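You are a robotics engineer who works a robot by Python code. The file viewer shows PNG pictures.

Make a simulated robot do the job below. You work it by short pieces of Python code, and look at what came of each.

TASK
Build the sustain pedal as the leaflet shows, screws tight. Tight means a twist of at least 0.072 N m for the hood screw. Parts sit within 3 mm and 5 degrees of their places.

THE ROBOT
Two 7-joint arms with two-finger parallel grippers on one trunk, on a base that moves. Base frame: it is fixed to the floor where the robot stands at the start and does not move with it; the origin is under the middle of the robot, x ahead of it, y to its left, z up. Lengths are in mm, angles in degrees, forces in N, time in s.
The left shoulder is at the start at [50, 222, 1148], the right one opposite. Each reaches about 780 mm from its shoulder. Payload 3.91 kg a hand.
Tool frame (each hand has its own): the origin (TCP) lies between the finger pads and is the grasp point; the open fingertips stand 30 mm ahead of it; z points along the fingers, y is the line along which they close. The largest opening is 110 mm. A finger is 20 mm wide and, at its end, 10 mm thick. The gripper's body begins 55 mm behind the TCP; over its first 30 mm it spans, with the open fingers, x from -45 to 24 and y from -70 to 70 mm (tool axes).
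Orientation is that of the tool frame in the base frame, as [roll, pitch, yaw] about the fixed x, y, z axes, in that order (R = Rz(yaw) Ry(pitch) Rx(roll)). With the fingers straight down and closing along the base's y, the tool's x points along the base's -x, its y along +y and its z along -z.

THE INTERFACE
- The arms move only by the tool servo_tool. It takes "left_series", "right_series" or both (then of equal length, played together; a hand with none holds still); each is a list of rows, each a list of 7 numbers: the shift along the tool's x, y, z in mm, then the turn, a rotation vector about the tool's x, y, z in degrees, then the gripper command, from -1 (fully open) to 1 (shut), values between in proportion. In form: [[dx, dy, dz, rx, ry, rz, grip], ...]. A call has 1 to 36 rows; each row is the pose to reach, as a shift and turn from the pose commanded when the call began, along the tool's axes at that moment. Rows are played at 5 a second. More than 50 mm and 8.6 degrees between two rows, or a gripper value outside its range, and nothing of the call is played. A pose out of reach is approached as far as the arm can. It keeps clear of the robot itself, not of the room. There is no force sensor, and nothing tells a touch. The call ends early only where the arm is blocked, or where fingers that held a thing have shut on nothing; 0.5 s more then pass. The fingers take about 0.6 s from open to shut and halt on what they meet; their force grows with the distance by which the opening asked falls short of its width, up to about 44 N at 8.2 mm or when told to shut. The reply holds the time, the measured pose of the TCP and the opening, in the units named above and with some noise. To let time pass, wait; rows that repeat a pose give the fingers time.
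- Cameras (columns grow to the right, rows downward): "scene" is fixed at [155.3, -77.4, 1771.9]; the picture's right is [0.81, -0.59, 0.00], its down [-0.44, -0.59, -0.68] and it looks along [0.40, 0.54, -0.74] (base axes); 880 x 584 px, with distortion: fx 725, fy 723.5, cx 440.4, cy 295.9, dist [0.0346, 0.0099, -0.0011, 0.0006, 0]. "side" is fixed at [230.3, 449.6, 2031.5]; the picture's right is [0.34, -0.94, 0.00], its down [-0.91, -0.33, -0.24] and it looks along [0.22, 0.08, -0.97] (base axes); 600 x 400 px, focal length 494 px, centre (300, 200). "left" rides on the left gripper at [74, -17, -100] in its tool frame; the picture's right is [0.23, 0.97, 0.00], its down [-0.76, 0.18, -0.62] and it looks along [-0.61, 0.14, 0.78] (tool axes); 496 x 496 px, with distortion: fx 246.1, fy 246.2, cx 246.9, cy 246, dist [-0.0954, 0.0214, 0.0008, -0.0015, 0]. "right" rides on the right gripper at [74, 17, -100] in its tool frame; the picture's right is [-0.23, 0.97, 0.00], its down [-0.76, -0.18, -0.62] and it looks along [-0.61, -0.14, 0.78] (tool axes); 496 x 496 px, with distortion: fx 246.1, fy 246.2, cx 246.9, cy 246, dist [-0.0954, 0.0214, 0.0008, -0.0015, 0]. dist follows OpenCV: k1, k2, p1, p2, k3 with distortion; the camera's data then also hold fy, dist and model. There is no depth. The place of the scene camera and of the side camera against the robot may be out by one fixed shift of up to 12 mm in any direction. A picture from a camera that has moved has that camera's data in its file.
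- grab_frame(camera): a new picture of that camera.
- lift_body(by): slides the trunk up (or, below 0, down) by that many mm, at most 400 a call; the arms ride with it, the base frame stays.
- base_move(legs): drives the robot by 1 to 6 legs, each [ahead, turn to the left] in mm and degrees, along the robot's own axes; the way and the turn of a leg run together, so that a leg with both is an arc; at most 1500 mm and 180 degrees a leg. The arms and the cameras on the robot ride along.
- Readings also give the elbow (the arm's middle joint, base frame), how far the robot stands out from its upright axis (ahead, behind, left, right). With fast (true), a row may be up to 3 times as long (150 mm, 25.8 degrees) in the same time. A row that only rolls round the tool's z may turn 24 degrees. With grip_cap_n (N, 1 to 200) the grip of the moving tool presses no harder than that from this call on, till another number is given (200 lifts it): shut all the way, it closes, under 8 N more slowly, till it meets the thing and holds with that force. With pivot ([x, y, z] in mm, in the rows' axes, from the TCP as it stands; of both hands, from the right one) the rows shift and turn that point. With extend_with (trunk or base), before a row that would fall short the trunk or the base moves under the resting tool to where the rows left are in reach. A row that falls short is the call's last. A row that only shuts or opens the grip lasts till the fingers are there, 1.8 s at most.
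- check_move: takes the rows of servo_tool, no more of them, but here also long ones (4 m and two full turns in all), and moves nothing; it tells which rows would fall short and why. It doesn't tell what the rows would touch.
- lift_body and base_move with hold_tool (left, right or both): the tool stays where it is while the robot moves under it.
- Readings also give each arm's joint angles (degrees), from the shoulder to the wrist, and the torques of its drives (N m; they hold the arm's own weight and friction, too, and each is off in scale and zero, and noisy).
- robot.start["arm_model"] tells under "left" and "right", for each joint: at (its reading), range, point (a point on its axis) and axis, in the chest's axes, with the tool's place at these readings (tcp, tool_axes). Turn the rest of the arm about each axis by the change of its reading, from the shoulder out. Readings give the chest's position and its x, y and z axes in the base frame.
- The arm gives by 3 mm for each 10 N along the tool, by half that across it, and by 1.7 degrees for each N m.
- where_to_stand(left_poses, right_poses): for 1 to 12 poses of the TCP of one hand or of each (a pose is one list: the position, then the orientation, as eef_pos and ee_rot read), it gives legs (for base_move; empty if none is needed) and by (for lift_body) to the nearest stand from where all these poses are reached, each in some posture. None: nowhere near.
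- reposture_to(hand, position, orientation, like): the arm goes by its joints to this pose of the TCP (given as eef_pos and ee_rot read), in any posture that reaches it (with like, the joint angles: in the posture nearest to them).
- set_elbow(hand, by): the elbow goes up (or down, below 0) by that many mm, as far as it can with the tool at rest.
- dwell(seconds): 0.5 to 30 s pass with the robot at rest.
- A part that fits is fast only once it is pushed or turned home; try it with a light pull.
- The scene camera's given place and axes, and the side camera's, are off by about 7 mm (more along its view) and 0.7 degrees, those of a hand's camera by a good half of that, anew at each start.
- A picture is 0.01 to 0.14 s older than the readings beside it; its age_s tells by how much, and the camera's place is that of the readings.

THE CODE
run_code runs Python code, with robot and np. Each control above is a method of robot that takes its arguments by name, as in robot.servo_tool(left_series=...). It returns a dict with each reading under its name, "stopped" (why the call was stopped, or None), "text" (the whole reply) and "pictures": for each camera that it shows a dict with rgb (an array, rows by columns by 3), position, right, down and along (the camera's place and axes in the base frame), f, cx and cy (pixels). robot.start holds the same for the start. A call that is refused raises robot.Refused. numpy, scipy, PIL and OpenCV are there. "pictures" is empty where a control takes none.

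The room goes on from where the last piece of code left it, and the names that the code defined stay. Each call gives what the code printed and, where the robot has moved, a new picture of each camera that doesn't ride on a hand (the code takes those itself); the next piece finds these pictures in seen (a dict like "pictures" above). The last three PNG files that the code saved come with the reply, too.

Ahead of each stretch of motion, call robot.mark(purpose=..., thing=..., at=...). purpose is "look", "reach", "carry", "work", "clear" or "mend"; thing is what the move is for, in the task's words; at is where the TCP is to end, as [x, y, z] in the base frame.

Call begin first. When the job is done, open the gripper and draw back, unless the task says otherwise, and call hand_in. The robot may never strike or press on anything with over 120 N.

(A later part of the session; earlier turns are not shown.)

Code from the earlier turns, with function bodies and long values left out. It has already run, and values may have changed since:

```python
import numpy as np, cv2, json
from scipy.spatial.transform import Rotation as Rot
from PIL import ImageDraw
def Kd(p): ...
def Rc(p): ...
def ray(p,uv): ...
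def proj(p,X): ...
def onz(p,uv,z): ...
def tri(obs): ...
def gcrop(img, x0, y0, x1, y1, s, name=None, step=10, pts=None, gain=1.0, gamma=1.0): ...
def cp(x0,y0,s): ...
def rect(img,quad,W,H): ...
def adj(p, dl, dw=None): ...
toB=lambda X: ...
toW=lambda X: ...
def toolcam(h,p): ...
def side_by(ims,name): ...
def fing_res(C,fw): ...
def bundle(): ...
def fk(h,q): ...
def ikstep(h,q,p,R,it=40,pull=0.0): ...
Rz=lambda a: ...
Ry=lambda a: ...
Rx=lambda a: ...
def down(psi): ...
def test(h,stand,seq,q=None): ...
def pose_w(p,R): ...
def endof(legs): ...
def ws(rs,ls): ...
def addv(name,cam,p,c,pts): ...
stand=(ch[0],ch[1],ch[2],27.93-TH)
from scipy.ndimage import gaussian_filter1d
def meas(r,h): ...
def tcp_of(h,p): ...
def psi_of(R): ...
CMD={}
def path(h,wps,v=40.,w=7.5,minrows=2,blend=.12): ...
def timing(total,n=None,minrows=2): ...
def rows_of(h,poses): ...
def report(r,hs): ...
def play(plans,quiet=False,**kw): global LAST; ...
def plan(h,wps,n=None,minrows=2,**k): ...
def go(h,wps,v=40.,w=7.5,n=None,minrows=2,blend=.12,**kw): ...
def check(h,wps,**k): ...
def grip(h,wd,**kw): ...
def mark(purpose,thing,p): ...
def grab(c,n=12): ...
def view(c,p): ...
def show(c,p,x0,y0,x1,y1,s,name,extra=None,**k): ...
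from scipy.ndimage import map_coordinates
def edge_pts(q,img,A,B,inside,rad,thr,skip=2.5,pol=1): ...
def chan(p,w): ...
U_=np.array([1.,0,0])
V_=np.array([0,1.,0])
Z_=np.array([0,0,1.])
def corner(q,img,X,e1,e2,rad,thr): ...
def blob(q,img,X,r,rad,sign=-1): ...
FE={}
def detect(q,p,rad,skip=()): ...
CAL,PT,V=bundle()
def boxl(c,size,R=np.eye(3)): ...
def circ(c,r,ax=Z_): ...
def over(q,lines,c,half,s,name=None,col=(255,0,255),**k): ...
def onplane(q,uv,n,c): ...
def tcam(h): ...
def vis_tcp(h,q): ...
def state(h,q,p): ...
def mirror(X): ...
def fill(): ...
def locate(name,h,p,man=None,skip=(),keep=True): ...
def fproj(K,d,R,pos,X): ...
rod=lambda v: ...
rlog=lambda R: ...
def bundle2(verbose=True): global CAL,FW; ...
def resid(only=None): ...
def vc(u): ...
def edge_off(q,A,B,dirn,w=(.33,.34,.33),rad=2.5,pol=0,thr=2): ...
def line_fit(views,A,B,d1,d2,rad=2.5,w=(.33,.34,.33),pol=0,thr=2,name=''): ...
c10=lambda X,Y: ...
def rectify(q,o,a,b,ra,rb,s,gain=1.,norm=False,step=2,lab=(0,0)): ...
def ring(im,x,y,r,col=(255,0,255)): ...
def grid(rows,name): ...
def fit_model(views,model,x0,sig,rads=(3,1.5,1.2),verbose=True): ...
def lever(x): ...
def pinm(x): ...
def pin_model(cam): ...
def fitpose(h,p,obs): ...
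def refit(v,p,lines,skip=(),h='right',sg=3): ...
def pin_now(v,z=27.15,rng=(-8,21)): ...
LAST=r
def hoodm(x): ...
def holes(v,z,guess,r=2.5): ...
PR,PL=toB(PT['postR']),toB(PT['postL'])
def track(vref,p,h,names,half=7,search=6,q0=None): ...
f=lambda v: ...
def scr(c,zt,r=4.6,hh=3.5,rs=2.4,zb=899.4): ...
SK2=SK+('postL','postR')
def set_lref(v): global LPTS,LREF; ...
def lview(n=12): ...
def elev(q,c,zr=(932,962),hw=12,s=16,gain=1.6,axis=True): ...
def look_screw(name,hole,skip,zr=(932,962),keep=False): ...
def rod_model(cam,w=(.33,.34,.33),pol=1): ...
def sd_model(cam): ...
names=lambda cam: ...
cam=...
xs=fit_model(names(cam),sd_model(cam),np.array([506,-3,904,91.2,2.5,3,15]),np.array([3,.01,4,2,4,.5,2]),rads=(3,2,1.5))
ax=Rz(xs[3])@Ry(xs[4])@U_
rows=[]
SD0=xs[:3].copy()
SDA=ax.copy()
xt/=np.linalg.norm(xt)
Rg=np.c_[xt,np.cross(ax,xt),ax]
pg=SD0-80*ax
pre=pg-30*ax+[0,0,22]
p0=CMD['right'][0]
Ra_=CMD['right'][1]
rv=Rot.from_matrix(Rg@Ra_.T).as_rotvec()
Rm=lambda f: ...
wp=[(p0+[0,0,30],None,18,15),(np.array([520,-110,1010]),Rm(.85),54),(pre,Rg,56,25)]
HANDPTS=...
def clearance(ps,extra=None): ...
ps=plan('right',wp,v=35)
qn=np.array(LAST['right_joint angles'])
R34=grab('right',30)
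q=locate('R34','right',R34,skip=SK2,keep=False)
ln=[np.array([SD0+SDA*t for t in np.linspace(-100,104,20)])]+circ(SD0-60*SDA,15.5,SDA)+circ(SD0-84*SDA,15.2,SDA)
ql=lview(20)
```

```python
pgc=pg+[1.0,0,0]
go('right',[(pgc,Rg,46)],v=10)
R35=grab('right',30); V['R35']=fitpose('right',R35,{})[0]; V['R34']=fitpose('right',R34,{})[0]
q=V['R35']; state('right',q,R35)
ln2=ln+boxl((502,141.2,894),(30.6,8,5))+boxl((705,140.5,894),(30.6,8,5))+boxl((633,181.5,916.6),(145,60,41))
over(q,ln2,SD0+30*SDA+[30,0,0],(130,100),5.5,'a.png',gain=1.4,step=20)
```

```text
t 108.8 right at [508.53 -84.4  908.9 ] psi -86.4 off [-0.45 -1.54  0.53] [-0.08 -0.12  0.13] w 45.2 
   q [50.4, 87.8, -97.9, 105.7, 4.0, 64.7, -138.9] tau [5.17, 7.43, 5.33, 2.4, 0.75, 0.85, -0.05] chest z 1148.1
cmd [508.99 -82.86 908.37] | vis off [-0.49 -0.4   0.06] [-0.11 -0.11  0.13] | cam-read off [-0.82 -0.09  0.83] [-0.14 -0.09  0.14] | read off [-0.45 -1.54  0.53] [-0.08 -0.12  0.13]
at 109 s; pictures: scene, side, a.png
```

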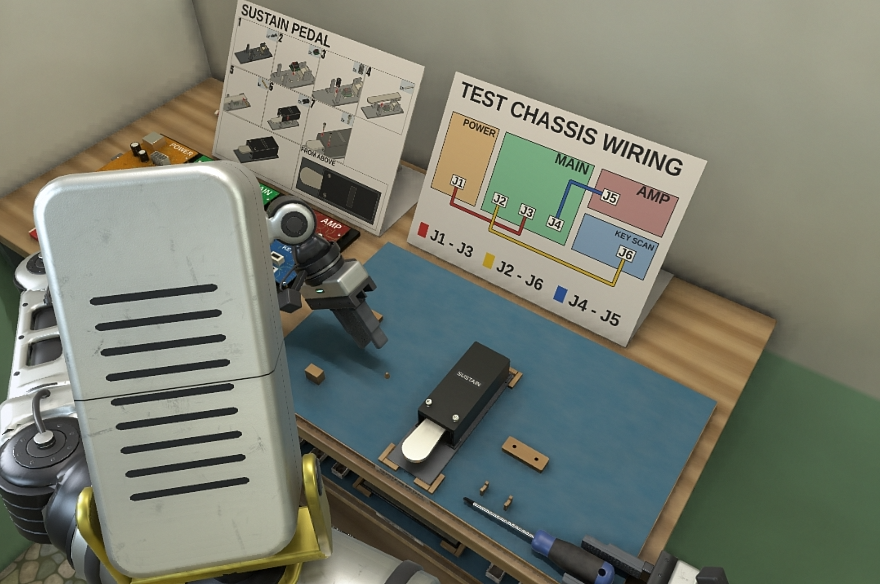

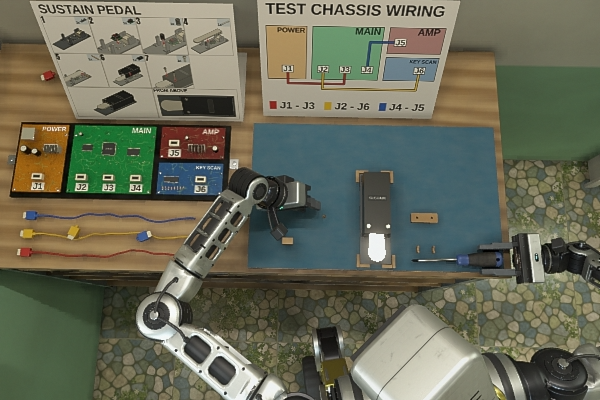

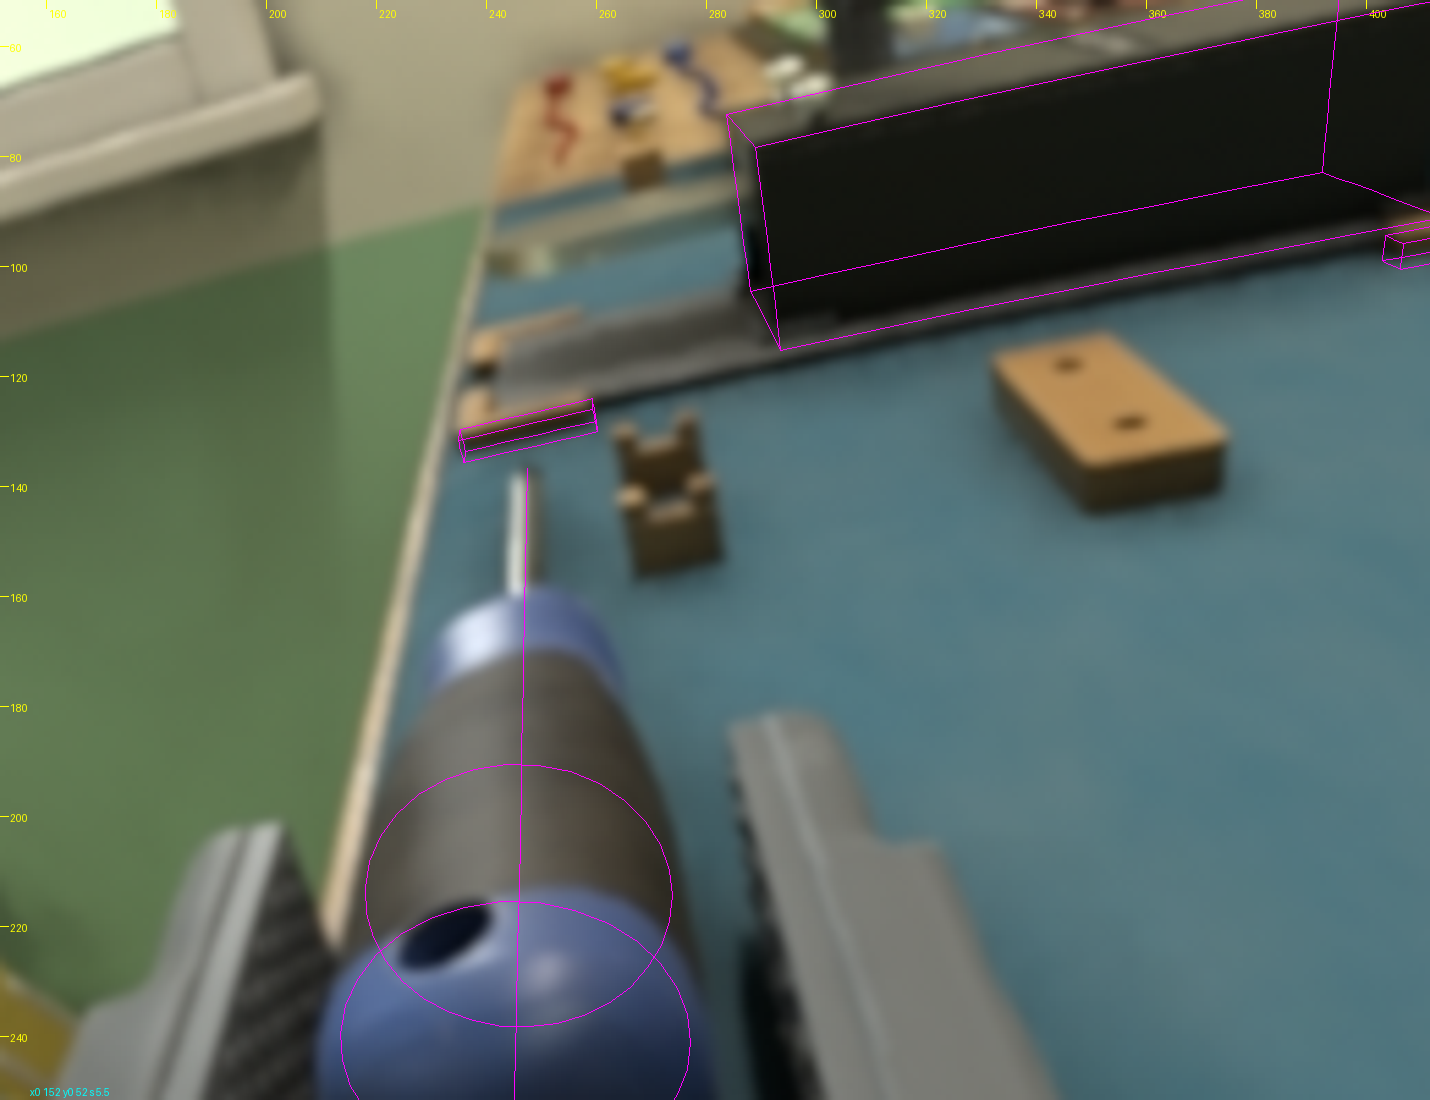

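```python
grip('right',0,grip_cap_n=200)
R36=grab('right',30); V['R36']=fitpose('right',R36,{})[0]
GRASP=list(CMD['right'])
def tool_over(p,name=None,s=5,gain=1.4):
    tc=tcam('right'); im=gcrop(p['rgb'],195,120,305,260,s,gain=gain); dr=ImageDraw.Draw(im)
    for z in (184,170,130,104):
        u,v=(proj(tc,[0,0,z])-[195,120]+.5)*s; dr.ellipse([u-1.5,v-1.5,u+1.5,v+1.5],fill=(255,0,255))
    return im
side_by([tool_over(R35),tool_over(R36)],'a.png')
TIPZ=184.
p0,R0_=GRASP[0],GRASP[1]; Re=down(0); rv=Rot.from_matrix(Re@R0_.T).as_rotvec(); Rm=lambda f: Rot.from_rotvec(rv*f).as_matrix()@R0_
top=np.r_[PR[:2],943.8+TIPZ]
wp=[(p0+[0,-4,40],None,0,14),(np.array([540,-20,1075]),Rm(.45),0),(top+[0,0,35],Re,0),(top+[0,0,12],Re,0,12)]
check('right',wp,v=35)
ps=plan('right',wp,v=35); print(clearance(ps,[[0,0,184]])); print(np.array([p+R@[0,0,184] for p,R,g in ps]).round().T)
print(np.array([p+R@[-45,0,-55] for p,R,g in ps]).round().T[:,:9])
```

```text
t 109.4 right at [508.69 -84.56 909.  ] psi -86.4 off [-0.3  -1.7   0.63] [-0.18 -0.13  0.03] w 32.7 
   q [50.4, 87.8, -97.9, 105.7, 4.0, 64.7, -138.9] tau [5.32, 7.13, 5.4, 2.06, 0.72, 0.9, -0.09] chest z 1148.1
23 rows: every row is in reach
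[-24, -14, 0, 13, 26, 39, 42, 44, 46, 49, 49, 49, 48, 46, 47, 8, 11, 17, 24, 28, 21, 13, 10]
[[505. 505. 504. 501. 496. 489. 483. 480. 477. 477. 479. 482. 488. 495. 504. 515. 528. 542. 558. 571. 575. 575. 575.]
 [100.  99.  98. 100. 104. 110. 113. 114. 114. 113. 114. 117. 121. 127. 132. 137. 142. 147. 153. 158. 160. 160. 160.]
 [902. 912. 925. 936. 942. 945. 948. 950. 952. 955. 955. 955. 954. 952. 953. 954. 957. 963. 970. 974. 967. 959. 956.]]
[[ 510.  510.  511.  515.  523.  534.  545.  556.  566.]
 [-141. -142. -143. -141. -137. -129. -121. -111. -101.]
 [ 870.  880.  894.  910.  930.  952.  976. 1000. 1024.]]
at 109 s; pictures: scene, side, a.png
```

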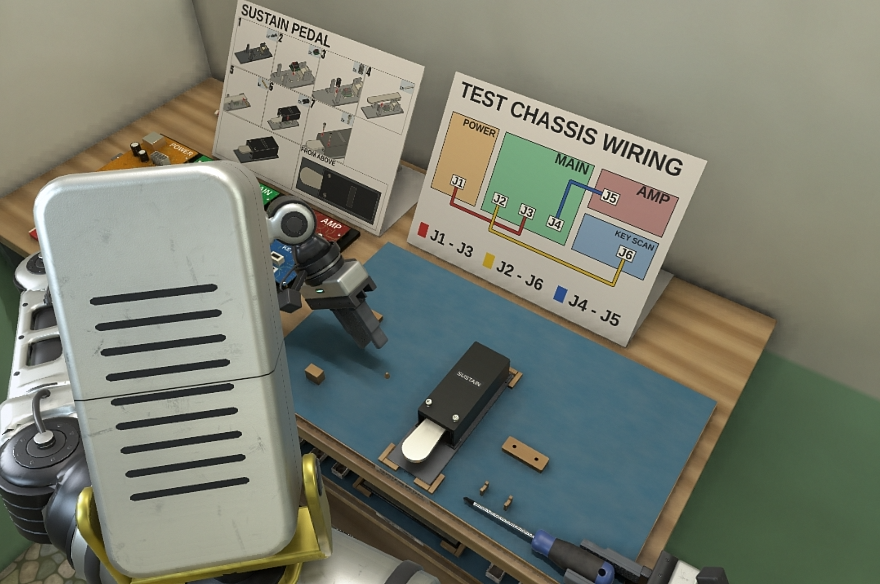

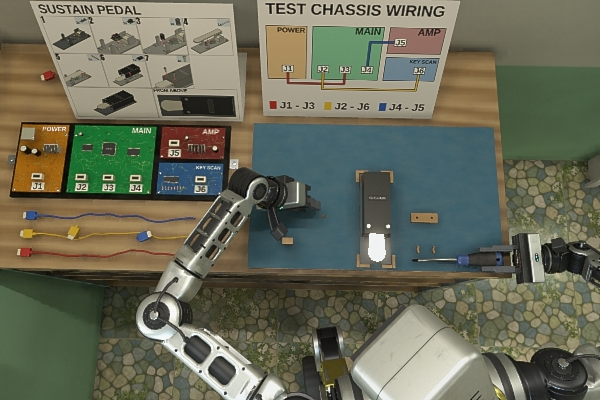

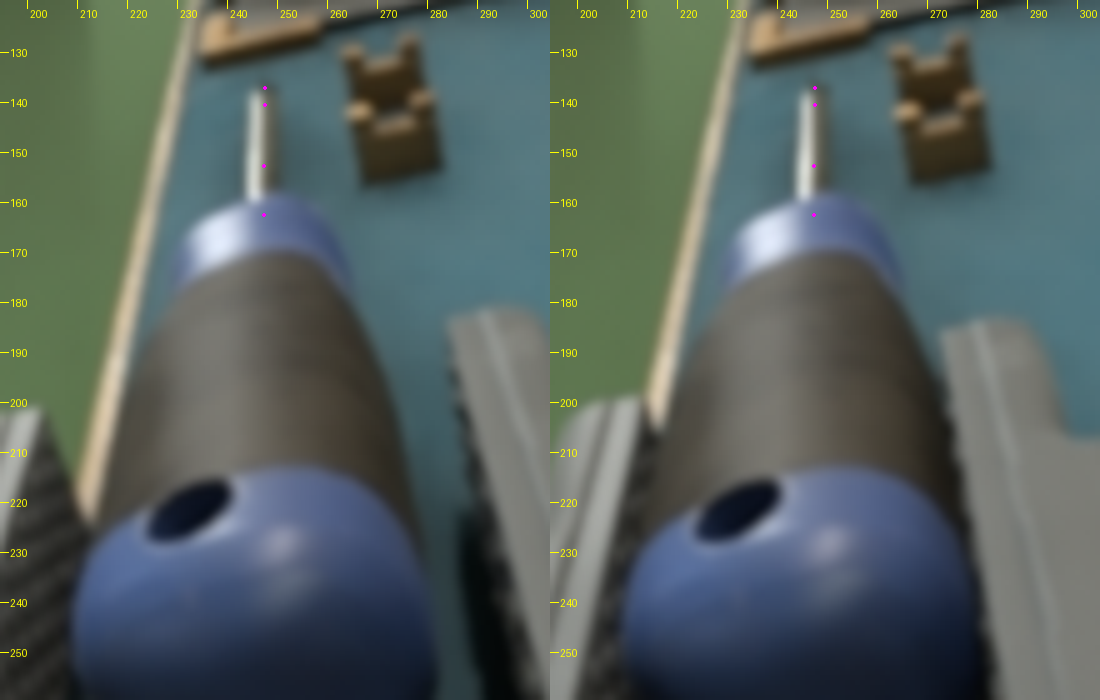

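```python
def swing(Rg,psi,fs):
    rv=Rot.from_matrix(down(-90)@Rg.T).as_rotvec()
    return [Rot.from_rotvec(rv*f).as_matrix()@Rg@Rz(-(psi+90)*g) for f,g in fs]
tip0=p0+R0_@[0,0,TIPZ]; Rs_=swing(R0_,66,[(.3,.2),(.65,.58),(1,1)])
tips=[np.array([515,95,965.]),np.array([545,120,978.]),np.r_[PR[:2],976]]
wp=[(p0+[0,-5,42],None,0,14)]+[(t-R@[0,0,TIPZ],R,0) for t,R in zip(tips,Rs_)]+[(top+[0,0,12],Rs_[-1],0,12)]
t=check('right',wp,v=35,w=8)
ps=plan('right',wp,v=35,w=8); print(clearance(ps,[[0,0,184]]))
assert 'every row' in t
mark('carry','screwdriver',top)
play({'right':ps})
def look_sd(name,hole,zr=(932,972),s=12,hw=12,n=12):
    p=grab('right',n); p['nocmd']=True; q=locate(name,'right',p,skip=SK2,keep=False); ql=lview(n); qs=adj(grab('scene',n),CAL['scene'])
    V[name]=q; V['l'+name]=ql; V['s'+name]=qs
    return [elev(ql,hole,zr,hw,s,gain=1.8),elev(qs,hole,zr,hw,s,gain=1.8),tool_over(p,s=(zr[1]-zr[0])*s/140,gain=1.8)]
side_by(look_sd('R37',PR,(932,980),14),'a.png')
```

```text
29 rows: every row is in reach
[-24, -13, 0, 14, 28, 43, 47, 52, 56, 59, 60, 60, 61, 62, 64, 67, 69, 69, 69, 67, 26, 25, 25, 26, 27, 28, 22, 13, 10]
t 115.6 right at [ 574.75  159.75 1140.  ] psi 66.0 off [-0.4  -0.08  0.2 ] [-0.12 -0.27 -0.  ] w 32.7 
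   q [109.7, 18.9, -79.6, 94.0, -69.8, 104.8, -157.6] tau [13.74, 1.05, 7.03, -0.97, 0.15, 0.11, -0.09] chest z 1148.2
R37 w [-0.71 -0.26  0.06 -0.02  0.01 -0.03] {'jigNR': (0.0, -0.0), 'jigNR2': (0.1, -0.1), 'jigNR3': (-0.1, 0.0), 'blkNR': (-0.1, 0.4), 'jigNL': (-0.1, -0.1), 'jigNL2': (0.0, -0.2), 'jigNL3': (-0.1, 0.2), 'blkNL': (-0.3, 0.0), 'jigFR': (0.3, -0.1), 'jigFR2': (0.0, -0.1), 'blkFR': (0.2, 0.2), 'blkFL': (0.0, -0.1)}
cmd [ 575.14  159.83 1139.8 ] | vis off [-0.13  0.26 -0.4 ] [-0.06 -0.25 -0.02] | cam-read off [ 0.62  0.32 -0.45] [-0.05 -0.26  0.  ] | read off [-0.4  -0.08  0.2 ] [-0.12 -0.27 -0.  ]
at 116 s; pictures: scene, side, a.png
```

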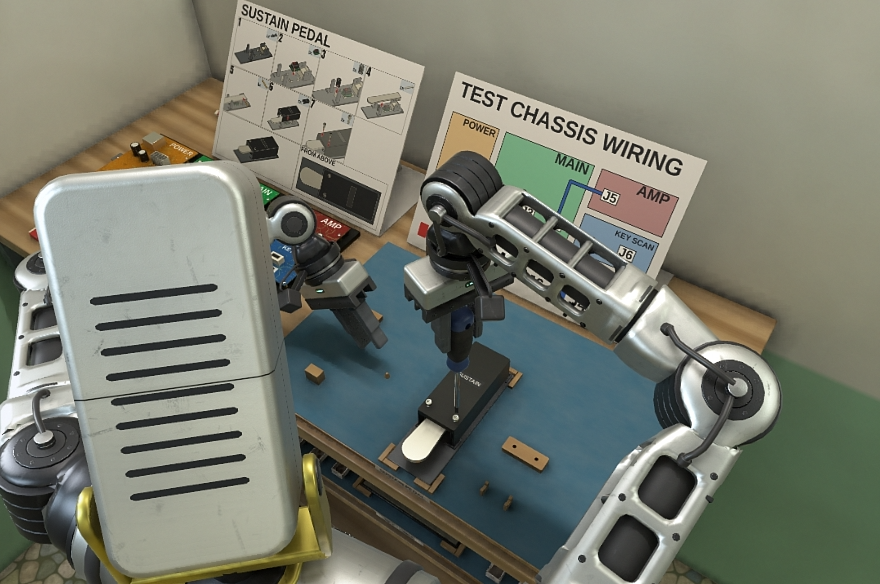

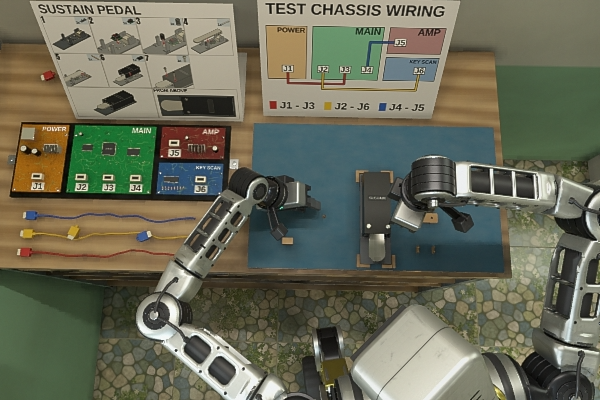

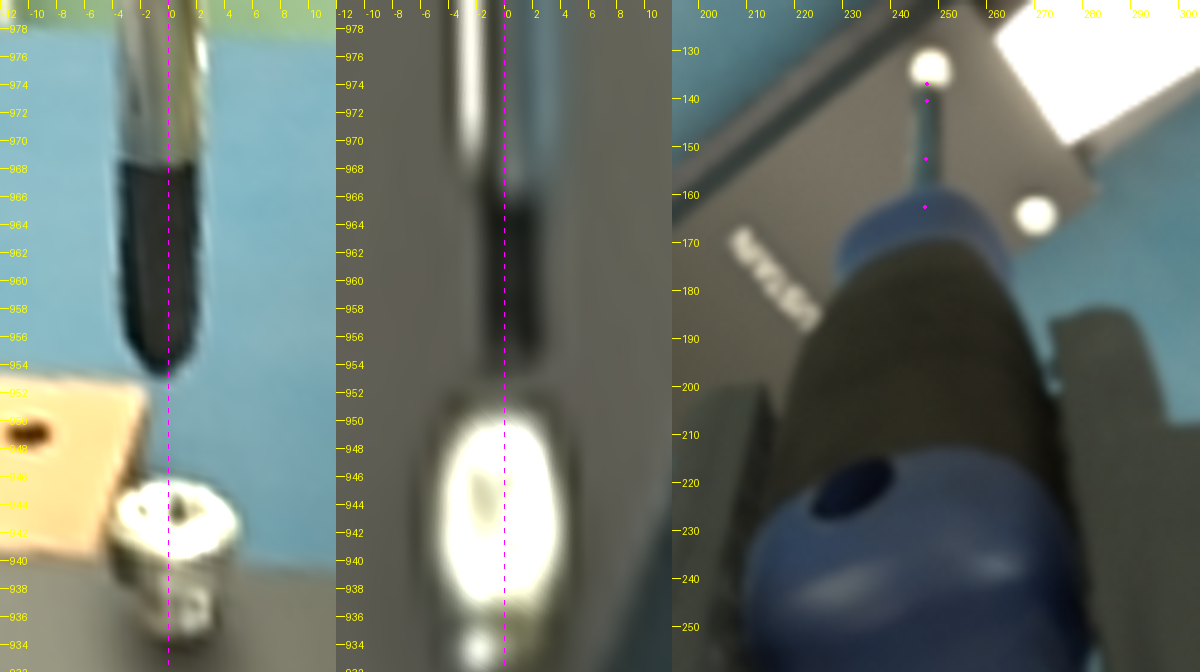

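```python
TIPZ=186.
p0=CMD['right'][0]; R_=CMD['right'][1]
mark('work','hood screw',p0+[-1,.2,-13.5])
play({'right':[(p0+d,R_,0) for d in np.array([[-.8,.15,-2],[-1,.2,-5.5],[-1,.2,-9],[-1,.2,-11.8],[-1,.2,-13.5]])]})
side_by(look_sd('R38',PR,(932,966),18),'a.png')
```

```text
t 116.8 right at [ 572.86  160.72 1127.8 ] psi 65.9 off [-1.28  0.69  1.5 ] [-0.3  -0.42 -0.1 ] w 32.7 
   q [108.6, 19.2, -80.1, 95.6, -70.8, 103.7, -156.8] tau [11.41, 1.72, 5.92, -0.55, 0.13, -0.13, -0.1] chest z 1148.3
R38 w [ 0.35 -1.06  1.32 -0.04 -0.05 -0.09] {'jigNR': (0.1, -0.0), 'jigNR2': (0.0, -0.2), 'jigNR3': (-0.1, -0.0), 'blkNR': (0.0, 0.3), 'jigNL': (-0.2, -0.1), 'jigNL2': (0.1, -0.2), 'jigNL3': (-0.1, 0.1), 'blkNL': (-0.2, 0.1), 'jigFR': (0.1, -0.1), 'jigFR2': (-0.0, 0.0), 'blkFR': (0.3, 0.2), 'blkFL': (-0.0, 0.1)}
cmd [ 574.14  160.03 1126.3 ] | vis off [-0.63  0.85  1.55] [-0.18 -0.39 -0.08] | cam-read off [-0.75  2.13  0.25] [-0.13 -0.36  0.01] | read off [-1.28  0.69  1.5 ] [-0.3  -0.42 -0.1 ]
at 117 s; pictures: scene, side, a.png
```

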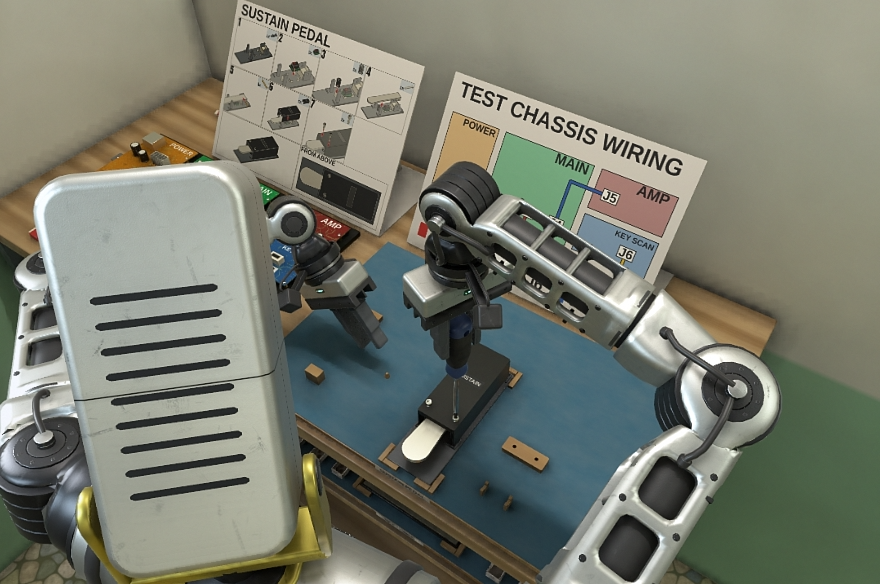

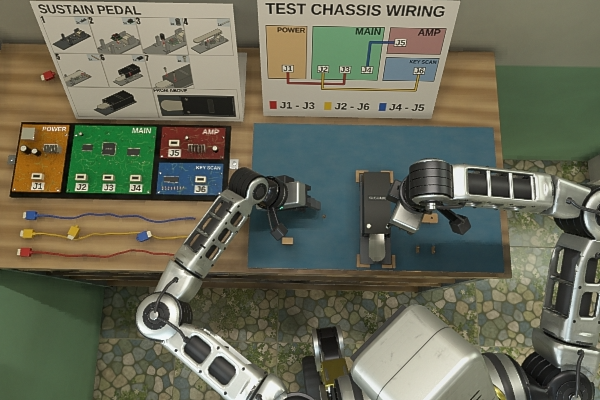

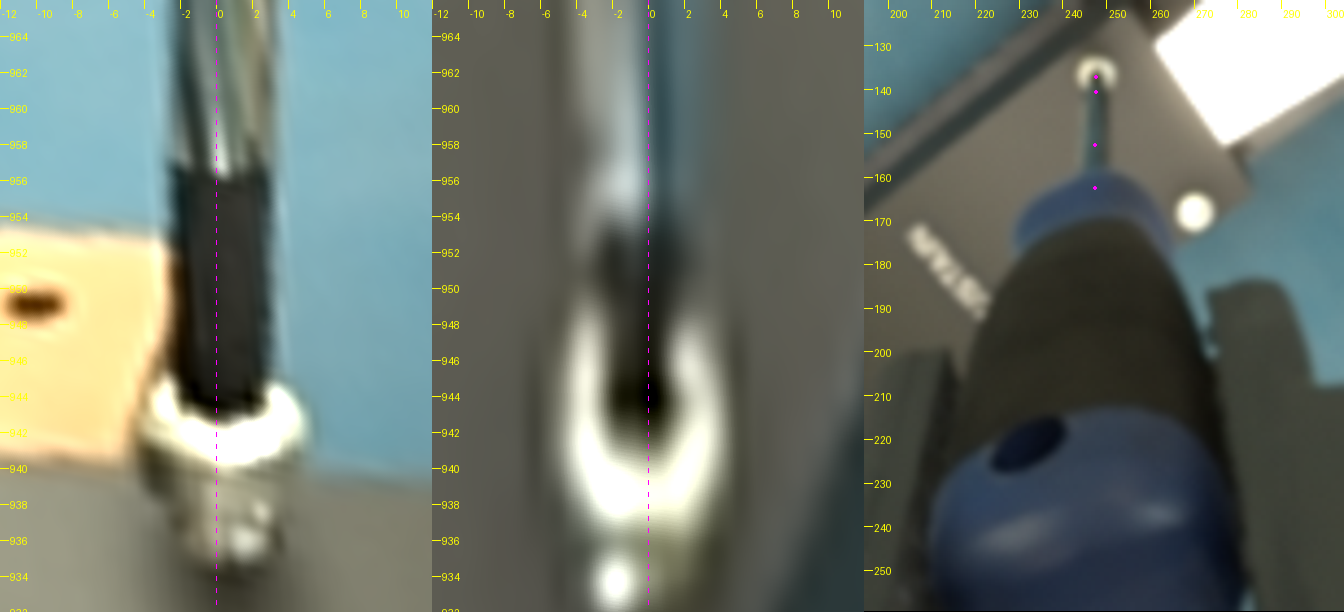

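```python
PSI=66.
def turn(deg,dz,step=22.,dxy=(0,0),quiet=True):
    """turn clockwise by deg about the screw's axis while sinking dz"""
    global PSI
    p0=CMD['right'][0]; n=max(1,int(np.ceil(abs(deg)/step))); 
    f=np.arange(1,n+1)/n
    if n>3:
        sp=np.r_[.5,np.ones(n-1),.5]; f=np.cumsum(sp)/sp.sum()
    ps=[(p0+np.array([dxy[0],dxy[1],-dz])*x,down(PSI-deg*x),0) for x in f]
    r=play({'right':ps},quiet=quiet); PSI-=deg; return r
def band(ql,hole,z0=948,z1=975):
    dd=np.array(hole[:2])-toB(ql['position'])[:2]; dd/=np.linalg.norm(dd); a=np.array([dd[1],-dd[0],0])
    zs=np.arange(z0,z1,.05); xs_=np.arange(-1.2,1.81,.25); A,B=np.meshgrid(xs_,zs)
    uv=proj(ql,toW(np.r_[hole[:2],0]+A.reshape(-1,1)*a+B.reshape(-1,1)*Z_)); I=map_coordinates(chan(ql,(.33,.34,.33)),[uv[:,1],uv[:,0]],order=3,prefilter=False).reshape(A.shape).mean(1)
    return zs[np.argmax(gaussian_filter1d(I,6,order=1))]
HIST=[]
def status(name,hole,r):
    import io,contextlib
    with contextlib.redirect_stdout(io.StringIO()): ims=look_sd(name,hole,(932,962),14,hw=8)
    pv,Rv=vis_tcp('right',V[name]); c=CMD['right']; b=band(V['l'+name],hole); tau=r['right_joint torques']
    print('%s psi %.0f J7 %.1f tau7 %.2f tau1 %.1f | band %.2f | cmd z %.2f tcp z %.2f (push %.1f) tcp-band %.2f | lag %.2f | xy off'%(name,PSI,r['right_joint angles'][6],tau[6],tau[0],b,c[0][2],pv[2],pv[2]-c[0][2],pv[2]-b,rlog(Rv@c[1].T)[2]),pv[:2]-hole[:2],'w',r['right_width'])
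    HIST.append((name,PSI,b,tau[6])); return ims
print(band(V['lR37'],PR),band(V['lR38'],PR))
r=turn(180,1.0); a=status('T1',PR,r); side_by(a,'a.png')
```

```text
968.2499999999816 956.3999999999924
T1 psi -114 J7 14.8 tau7 -0.04 tau1 10.8 | band 955.15 | cmd z 1125.30 tcp z 1126.74 (push 1.4) tcp-band 171.59 | lag -0.18 | xy off [-1.35  0.55] w 32.7
at 119 s; pictures: scene, side, a.png
```

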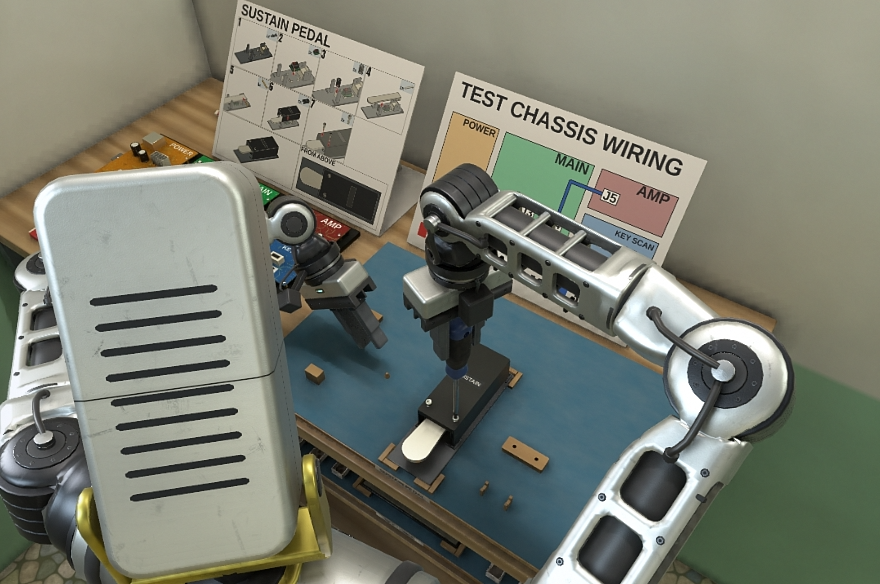

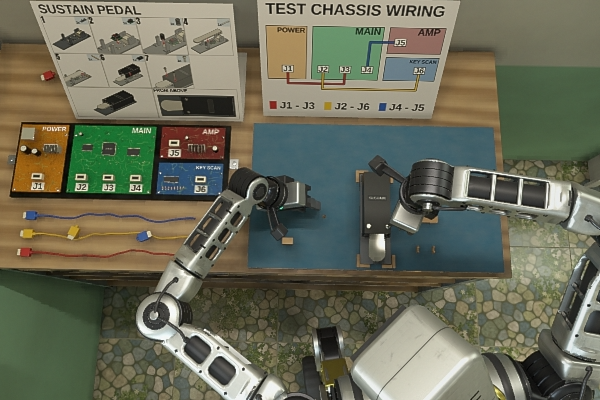

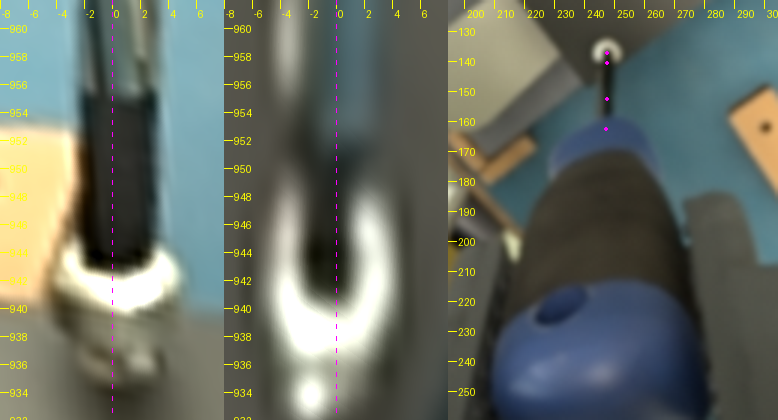

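```python
r=turn(144,.6); b=status('T2',PR,r)
side_by([elev(V[v],PR,(932,960),7,24,gain=1.15) for v in ('lR37','lR38','lT1','lT2')],'a.png')
```

```text
T2 psi -258 J7 143.1 tau7 -0.06 tau1 9.3 | band 954.70 | cmd z 1124.70 tcp z 1126.33 (push 1.6) tcp-band 171.63 | lag -0.25 | xy off [-2.1   0.81] w 32.7
at 122 s; pictures: scene, side, a.png
```

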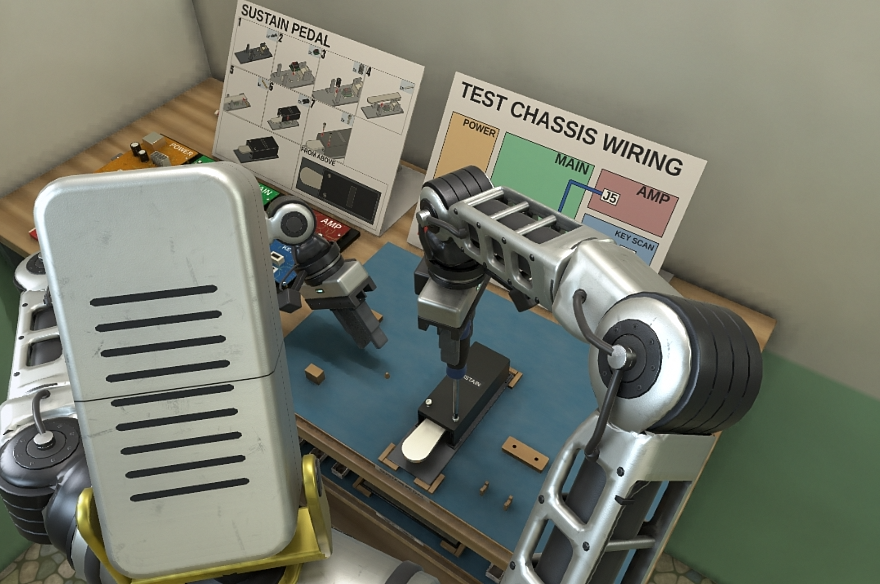

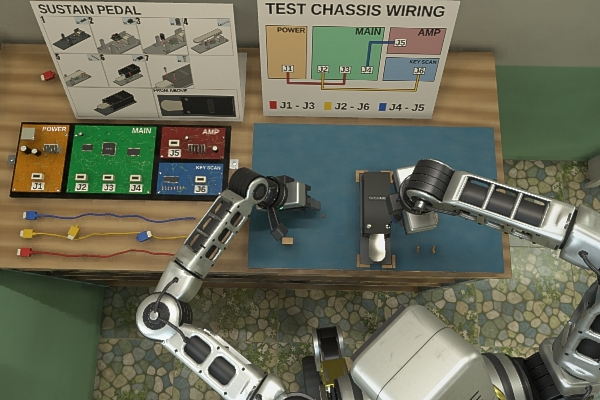

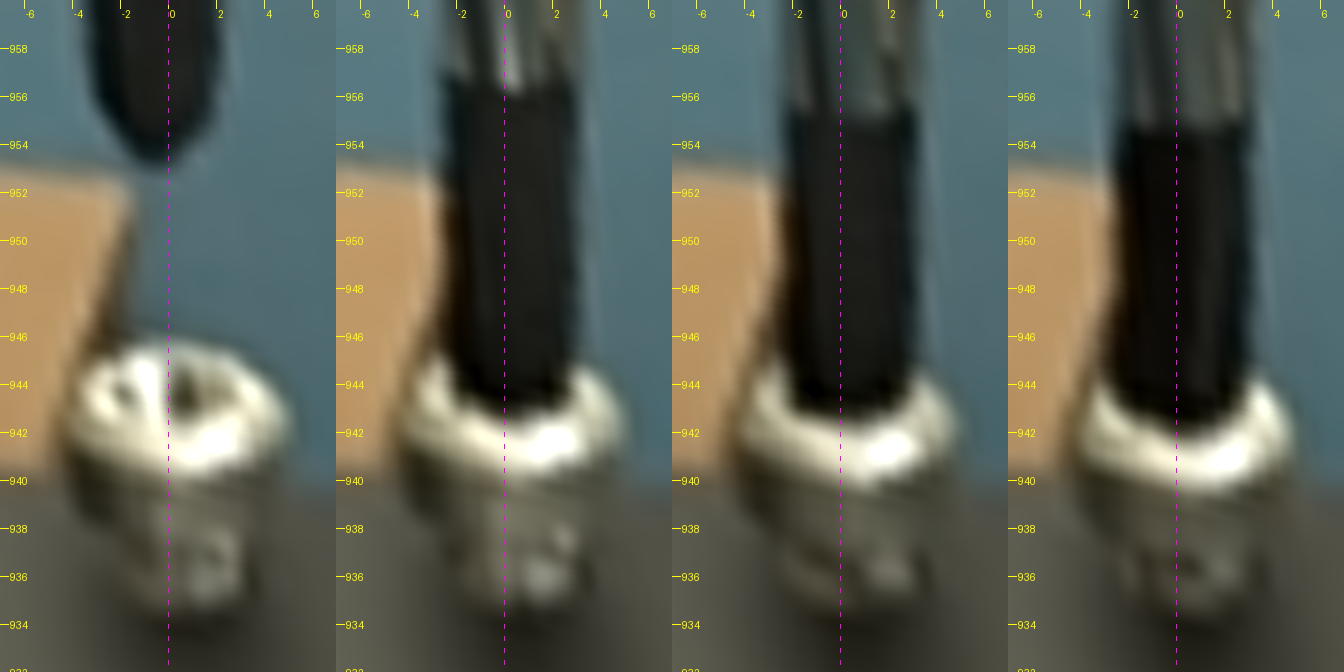

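```python
def rewind(deg,lift=6.5,dxy=(0,0)):
    global PSI
    p0=CMD['right'][0]; n=int(np.ceil(deg/23.)); sp=np.r_[.5,np.ones(n-1),.5]; f=np.cumsum(sp)/sp.sum()
    ps=[(p0+[0,0,lift*.5],down(PSI),0),(p0+[0,0,lift],down(PSI),0)]+[(p0+[dxy[0]*x,dxy[1]*x,lift],down(PSI+deg*x),0) for x in f]
    r=play({'right':ps},quiet=True); PSI+=deg; return r
def lateral(q,hole,zs,lo,hi,dark=True):
    dd=np.array(hole[:2])-toB(q['position'])[:2]; dd/=np.linalg.norm(dd); a=np.array([dd[1],-dd[0],0])
    xs_=np.arange(-9,9,.05); A,B=np.meshgrid(xs_,zs); uv=proj(q,toW(np.r_[hole[:2],0]+A.reshape(-1,1)*a+B.reshape(-1,1)*Z_))
    I=map_coordinates(chan(q,(0,0,1)),[uv[:,1],uv[:,0]],order=3,prefilter=False).reshape(A.shape).mean(0); g=gaussian_filter1d(I,5,order=1)
    best=max(((-g[i]+g[i+k],(xs_[i]+xs_[i+k])/2) for k in range(int(lo/.05),int(hi/.05)) for i in range(len(g)-k)))
    return best[1],a
def tip_xy(name,hole):
    pv,Rv=vis_tcp('right',V[name]); t=pv+Rv@[0,0,TIPZ]; b=band(V['l'+name],hole)
    e,a=lateral(V['l'+name],hole,np.arange(b-6,b-1,.5),4.8,6.2)
    print('   axis tip off',t[:2]-hole[:2],'left view lateral %.2f (axis predicts %.2f)'%(e,(t-hole)@a)); return t[:2]-hole[:2],e
for v in ('R37','R38','T1','T2'): tip_xy(v,PR)
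r=rewind(270); ims=status('T3',PR,r); tip_xy('T3',PR); print(r['right_joint angles']); side_by(ims,'a.png')
```

```text
axis tip off [0.67 0.04] left view lateral -0.67 (axis predicts -0.67)
   axis tip off [-0.35  0.45] left view lateral 0.23 (axis predicts 0.29)
   axis tip off [-0.48  0.85] left view lateral 0.35 (axis predicts 0.36)
   axis tip off [-0.26  0.59] left view lateral 0.28 (axis predicts 0.18)
T3 psi 12 J7 -103.7 tau7 -0.10 tau1 13.2 | band 959.30 | cmd z 1131.20 tcp z 1130.74 (push -0.5) tcp-band 171.44 | lag -0.24 | xy off [-2.05  1.5 ] w 32.7
   axis tip off [-2.56  1.19] left view lateral 2.38 (axis predicts 2.39)
[111.4, 19.4, -83.0, 95.1, -68.1, 101.7, -103.7]
at 125 s; pictures: scene, side, a.png
```

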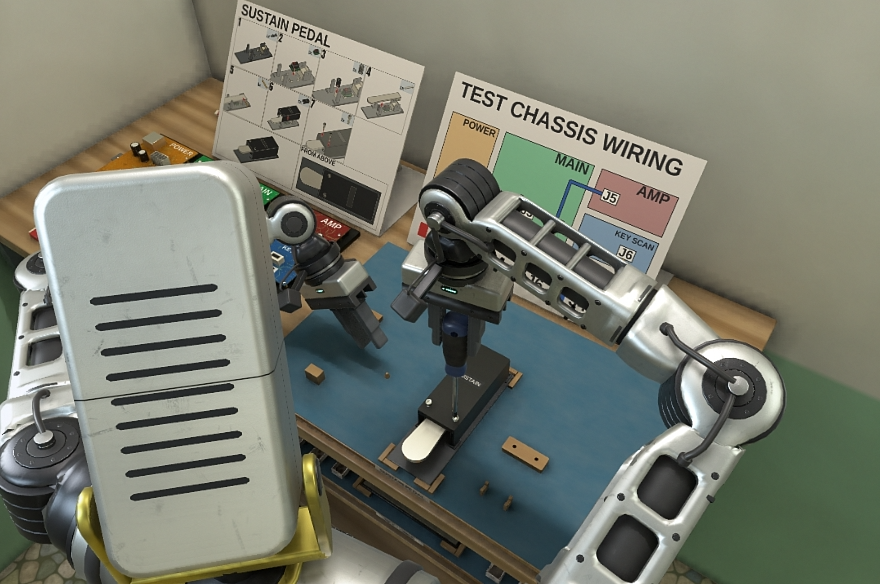

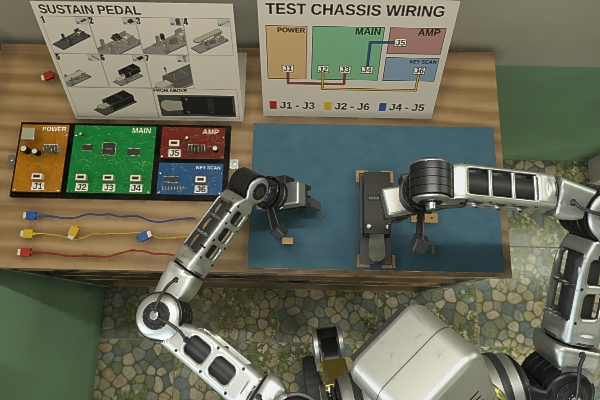

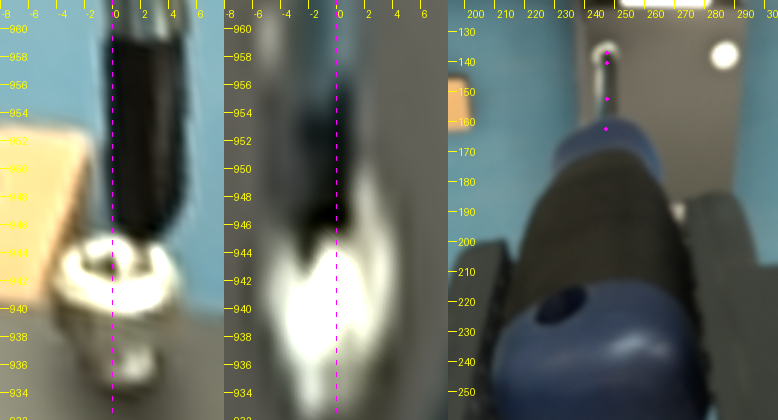

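```python
AXO=np.array([-.35,.6]); CNT=[3]
def stat(hole,r):
    CNT[0]+=1; n='T%d'%CNT[0]; ims=status(n,hole,r); pv,Rv=vis_tcp('right',V[n]); e=(pv+Rv@[0,0,TIPZ])[:2]-hole[:2]-AXO
    print('    tip err',e); return dict(n=n,ims=ims,e=e,band=HIST[-1][2],tau=HIST[-1][3],z=pv[2])
def seat(hole,s,zseat,push=2.0):
    """zseat: band height when fully in"""
    if np.linalg.norm(s['e'])>1.3:
        r=play({'right':[(CMD['right'][0]-np.r_[s['e'],0]*.8,down(PSI),0)]},quiet=True); s=stat(hole,r)
        assert np.linalg.norm(s['e'])<1.8
    p0=CMD['right'][0]; dz=p0[2]-(zseat+171.6-push); e=np.r_[s['e'],0]*.7
    r=play({'right':[(p0-e-[0,0,dz*f],down(PSI),0) for f in(.2,.65,1)]},quiet=True); return stat(hole,r)
s=dict(e=np.array([-2.56,1.19])-AXO)
s=seat(PR,s,954.7); ims=s['ims']
if s['band']<955.8 and np.linalg.norm(s['e'])<.8:
    s=stat(PR,turn(217,.5)); ims+=s['ims']
side_by(ims,'a.png')
```

```text
T4 psi 12 J7 -104.1 tau7 -0.12 tau1 13.0 | band 959.60 | cmd z 1131.20 tcp z 1130.40 (push -0.8) tcp-band 170.80 | lag -0.15 | xy off [-0.28  0.12] w 32.7
    tip err [-0.36 -0.54]
T5 psi 12 J7 -104.2 tau7 -0.06 tau1 12.2 | band 954.95 | cmd z 1124.30 tcp z 1126.31 (push 2.0) tcp-band 171.36 | lag -0.25 | xy off [0.56 0.18] w 32.7
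    tip err [ 0.09 -0.21]
T6 psi -205 J7 98.8 tau7 -0.03 tau1 10.9 | band 954.35 | cmd z 1123.80 tcp z 1126.15 (push 2.3) tcp-band 171.80 | lag 0.24 | xy off [-1.07  0.09] w 32.7
    tip err [-0.13 -0.01]
at 129 s; pictures: scene, side, a.png
```

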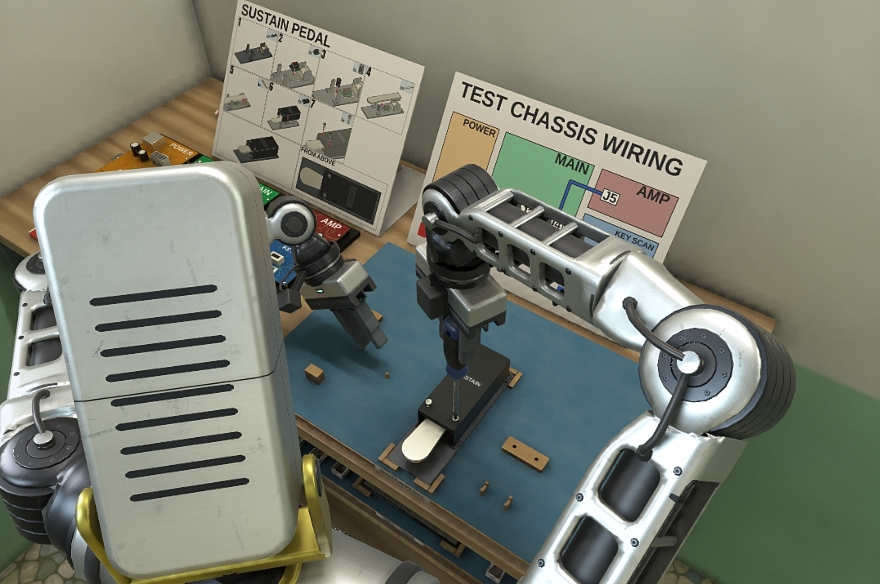

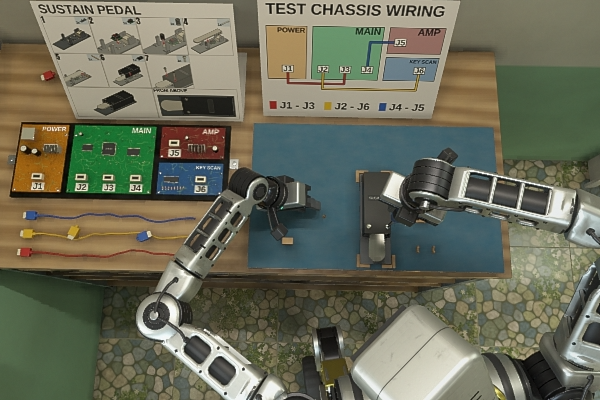

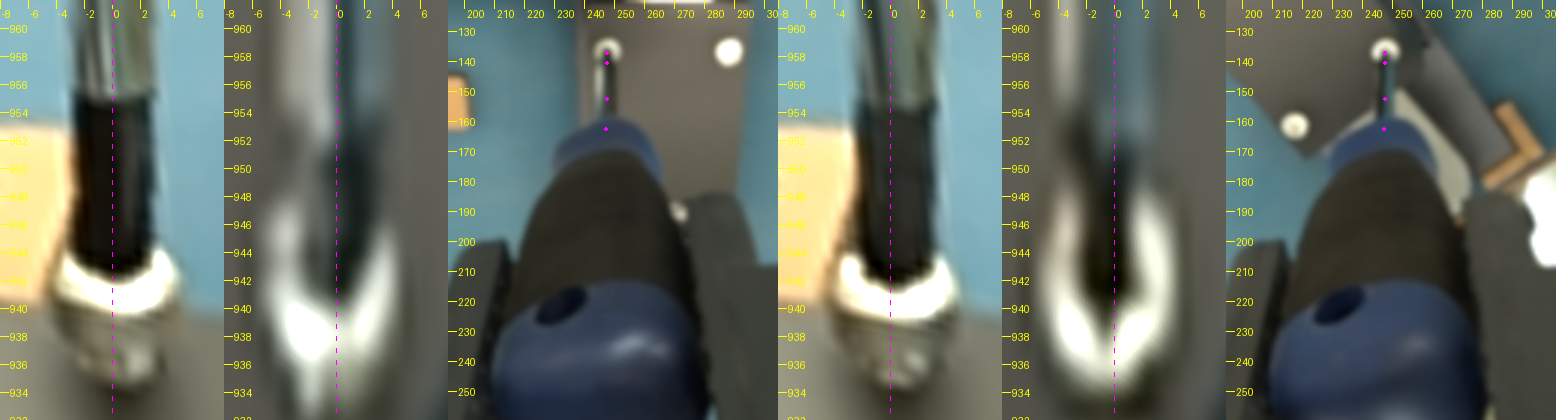

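```python
def stroke(hole,s,back=270,fwd=270,push=2.0,dxy=(0,0)):
    zb=s['band']; s=stat(hole,rewind(back,6.5+max(0,push-2),dxy)); up=s
    s=seat(hole,s,zb,push)
    assert s['band']<zb+1.1 and np.linalg.norm(s['e'])<.9,'not seated'
    if fwd: s=stat(hole,turn(fwd,fwd/360*.8,step=23))
    s['up']=up['n']; return s
s=stroke(PR,s); n1=s
s=stroke(PR,s)
side_by([elev(V['l'+v],PR,(932,958),6,24,gain=1.5) for v in ('R37',n1['up'],n1['n'],s['up'],s['n'])],'a.png')
```

```text
T7 psi 65 J7 -156.7 tau7 -0.13 tau1 13.2 | band 958.55 | cmd z 1130.30 tcp z 1129.75 (push -0.6) tcp-band 171.20 | lag -0.06 | xy off [0.4 0.7] w 32.7
    tip err [ 0.6  -0.29]
T8 psi 65 J7 -156.2 tau7 -0.10 tau1 11.1 | band 954.55 | cmd z 1123.95 tcp z 1125.82 (push 1.9) tcp-band 171.27 | lag -0.23 | xy off [-0.78  0.46] w 32.7
    tip err [-0.08 -0.27]
T9 psi -205 J7 95.8 tau7 -0.10 tau1 10.5 | band 953.75 | cmd z 1123.35 tcp z 1125.55 (push 2.2) tcp-band 171.80 | lag -0.02 | xy off [-0.43  0.01] w 32.7
    tip err [ 0.11 -0.2 ]
T10 psi 65 J7 -156.3 tau7 -0.07 tau1 13.6 | band 958.00 | cmd z 1129.85 tcp z 1129.35 (push -0.5) tcp-band 171.35 | lag -0.11 | xy off [-0.31  0.92] w 32.7
    tip err [ 0.18 -0.05]
T11 psi 65 J7 -156.1 tau7 -0.07 tau1 11.5 | band 953.75 | cmd z 1123.35 tcp z 1125.13 (push 1.8) tcp-band 171.38 | lag -0.13 | xy off [-0.77  0.69] w 32.7
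    tip err [-0.07  0.  ]
T12 psi -205 J7 97.2 tau7 -0.08 tau1 11.3 | band 953.15 | cmd z 1122.75 tcp z 1124.96 (push 2.2) tcp-band 171.81 | lag -0.22 | xy off [-0.05  0.64] w 32.7
    tip err [-0.18 -0.14]
at 143 s; pictures: scene, side, a.png
```

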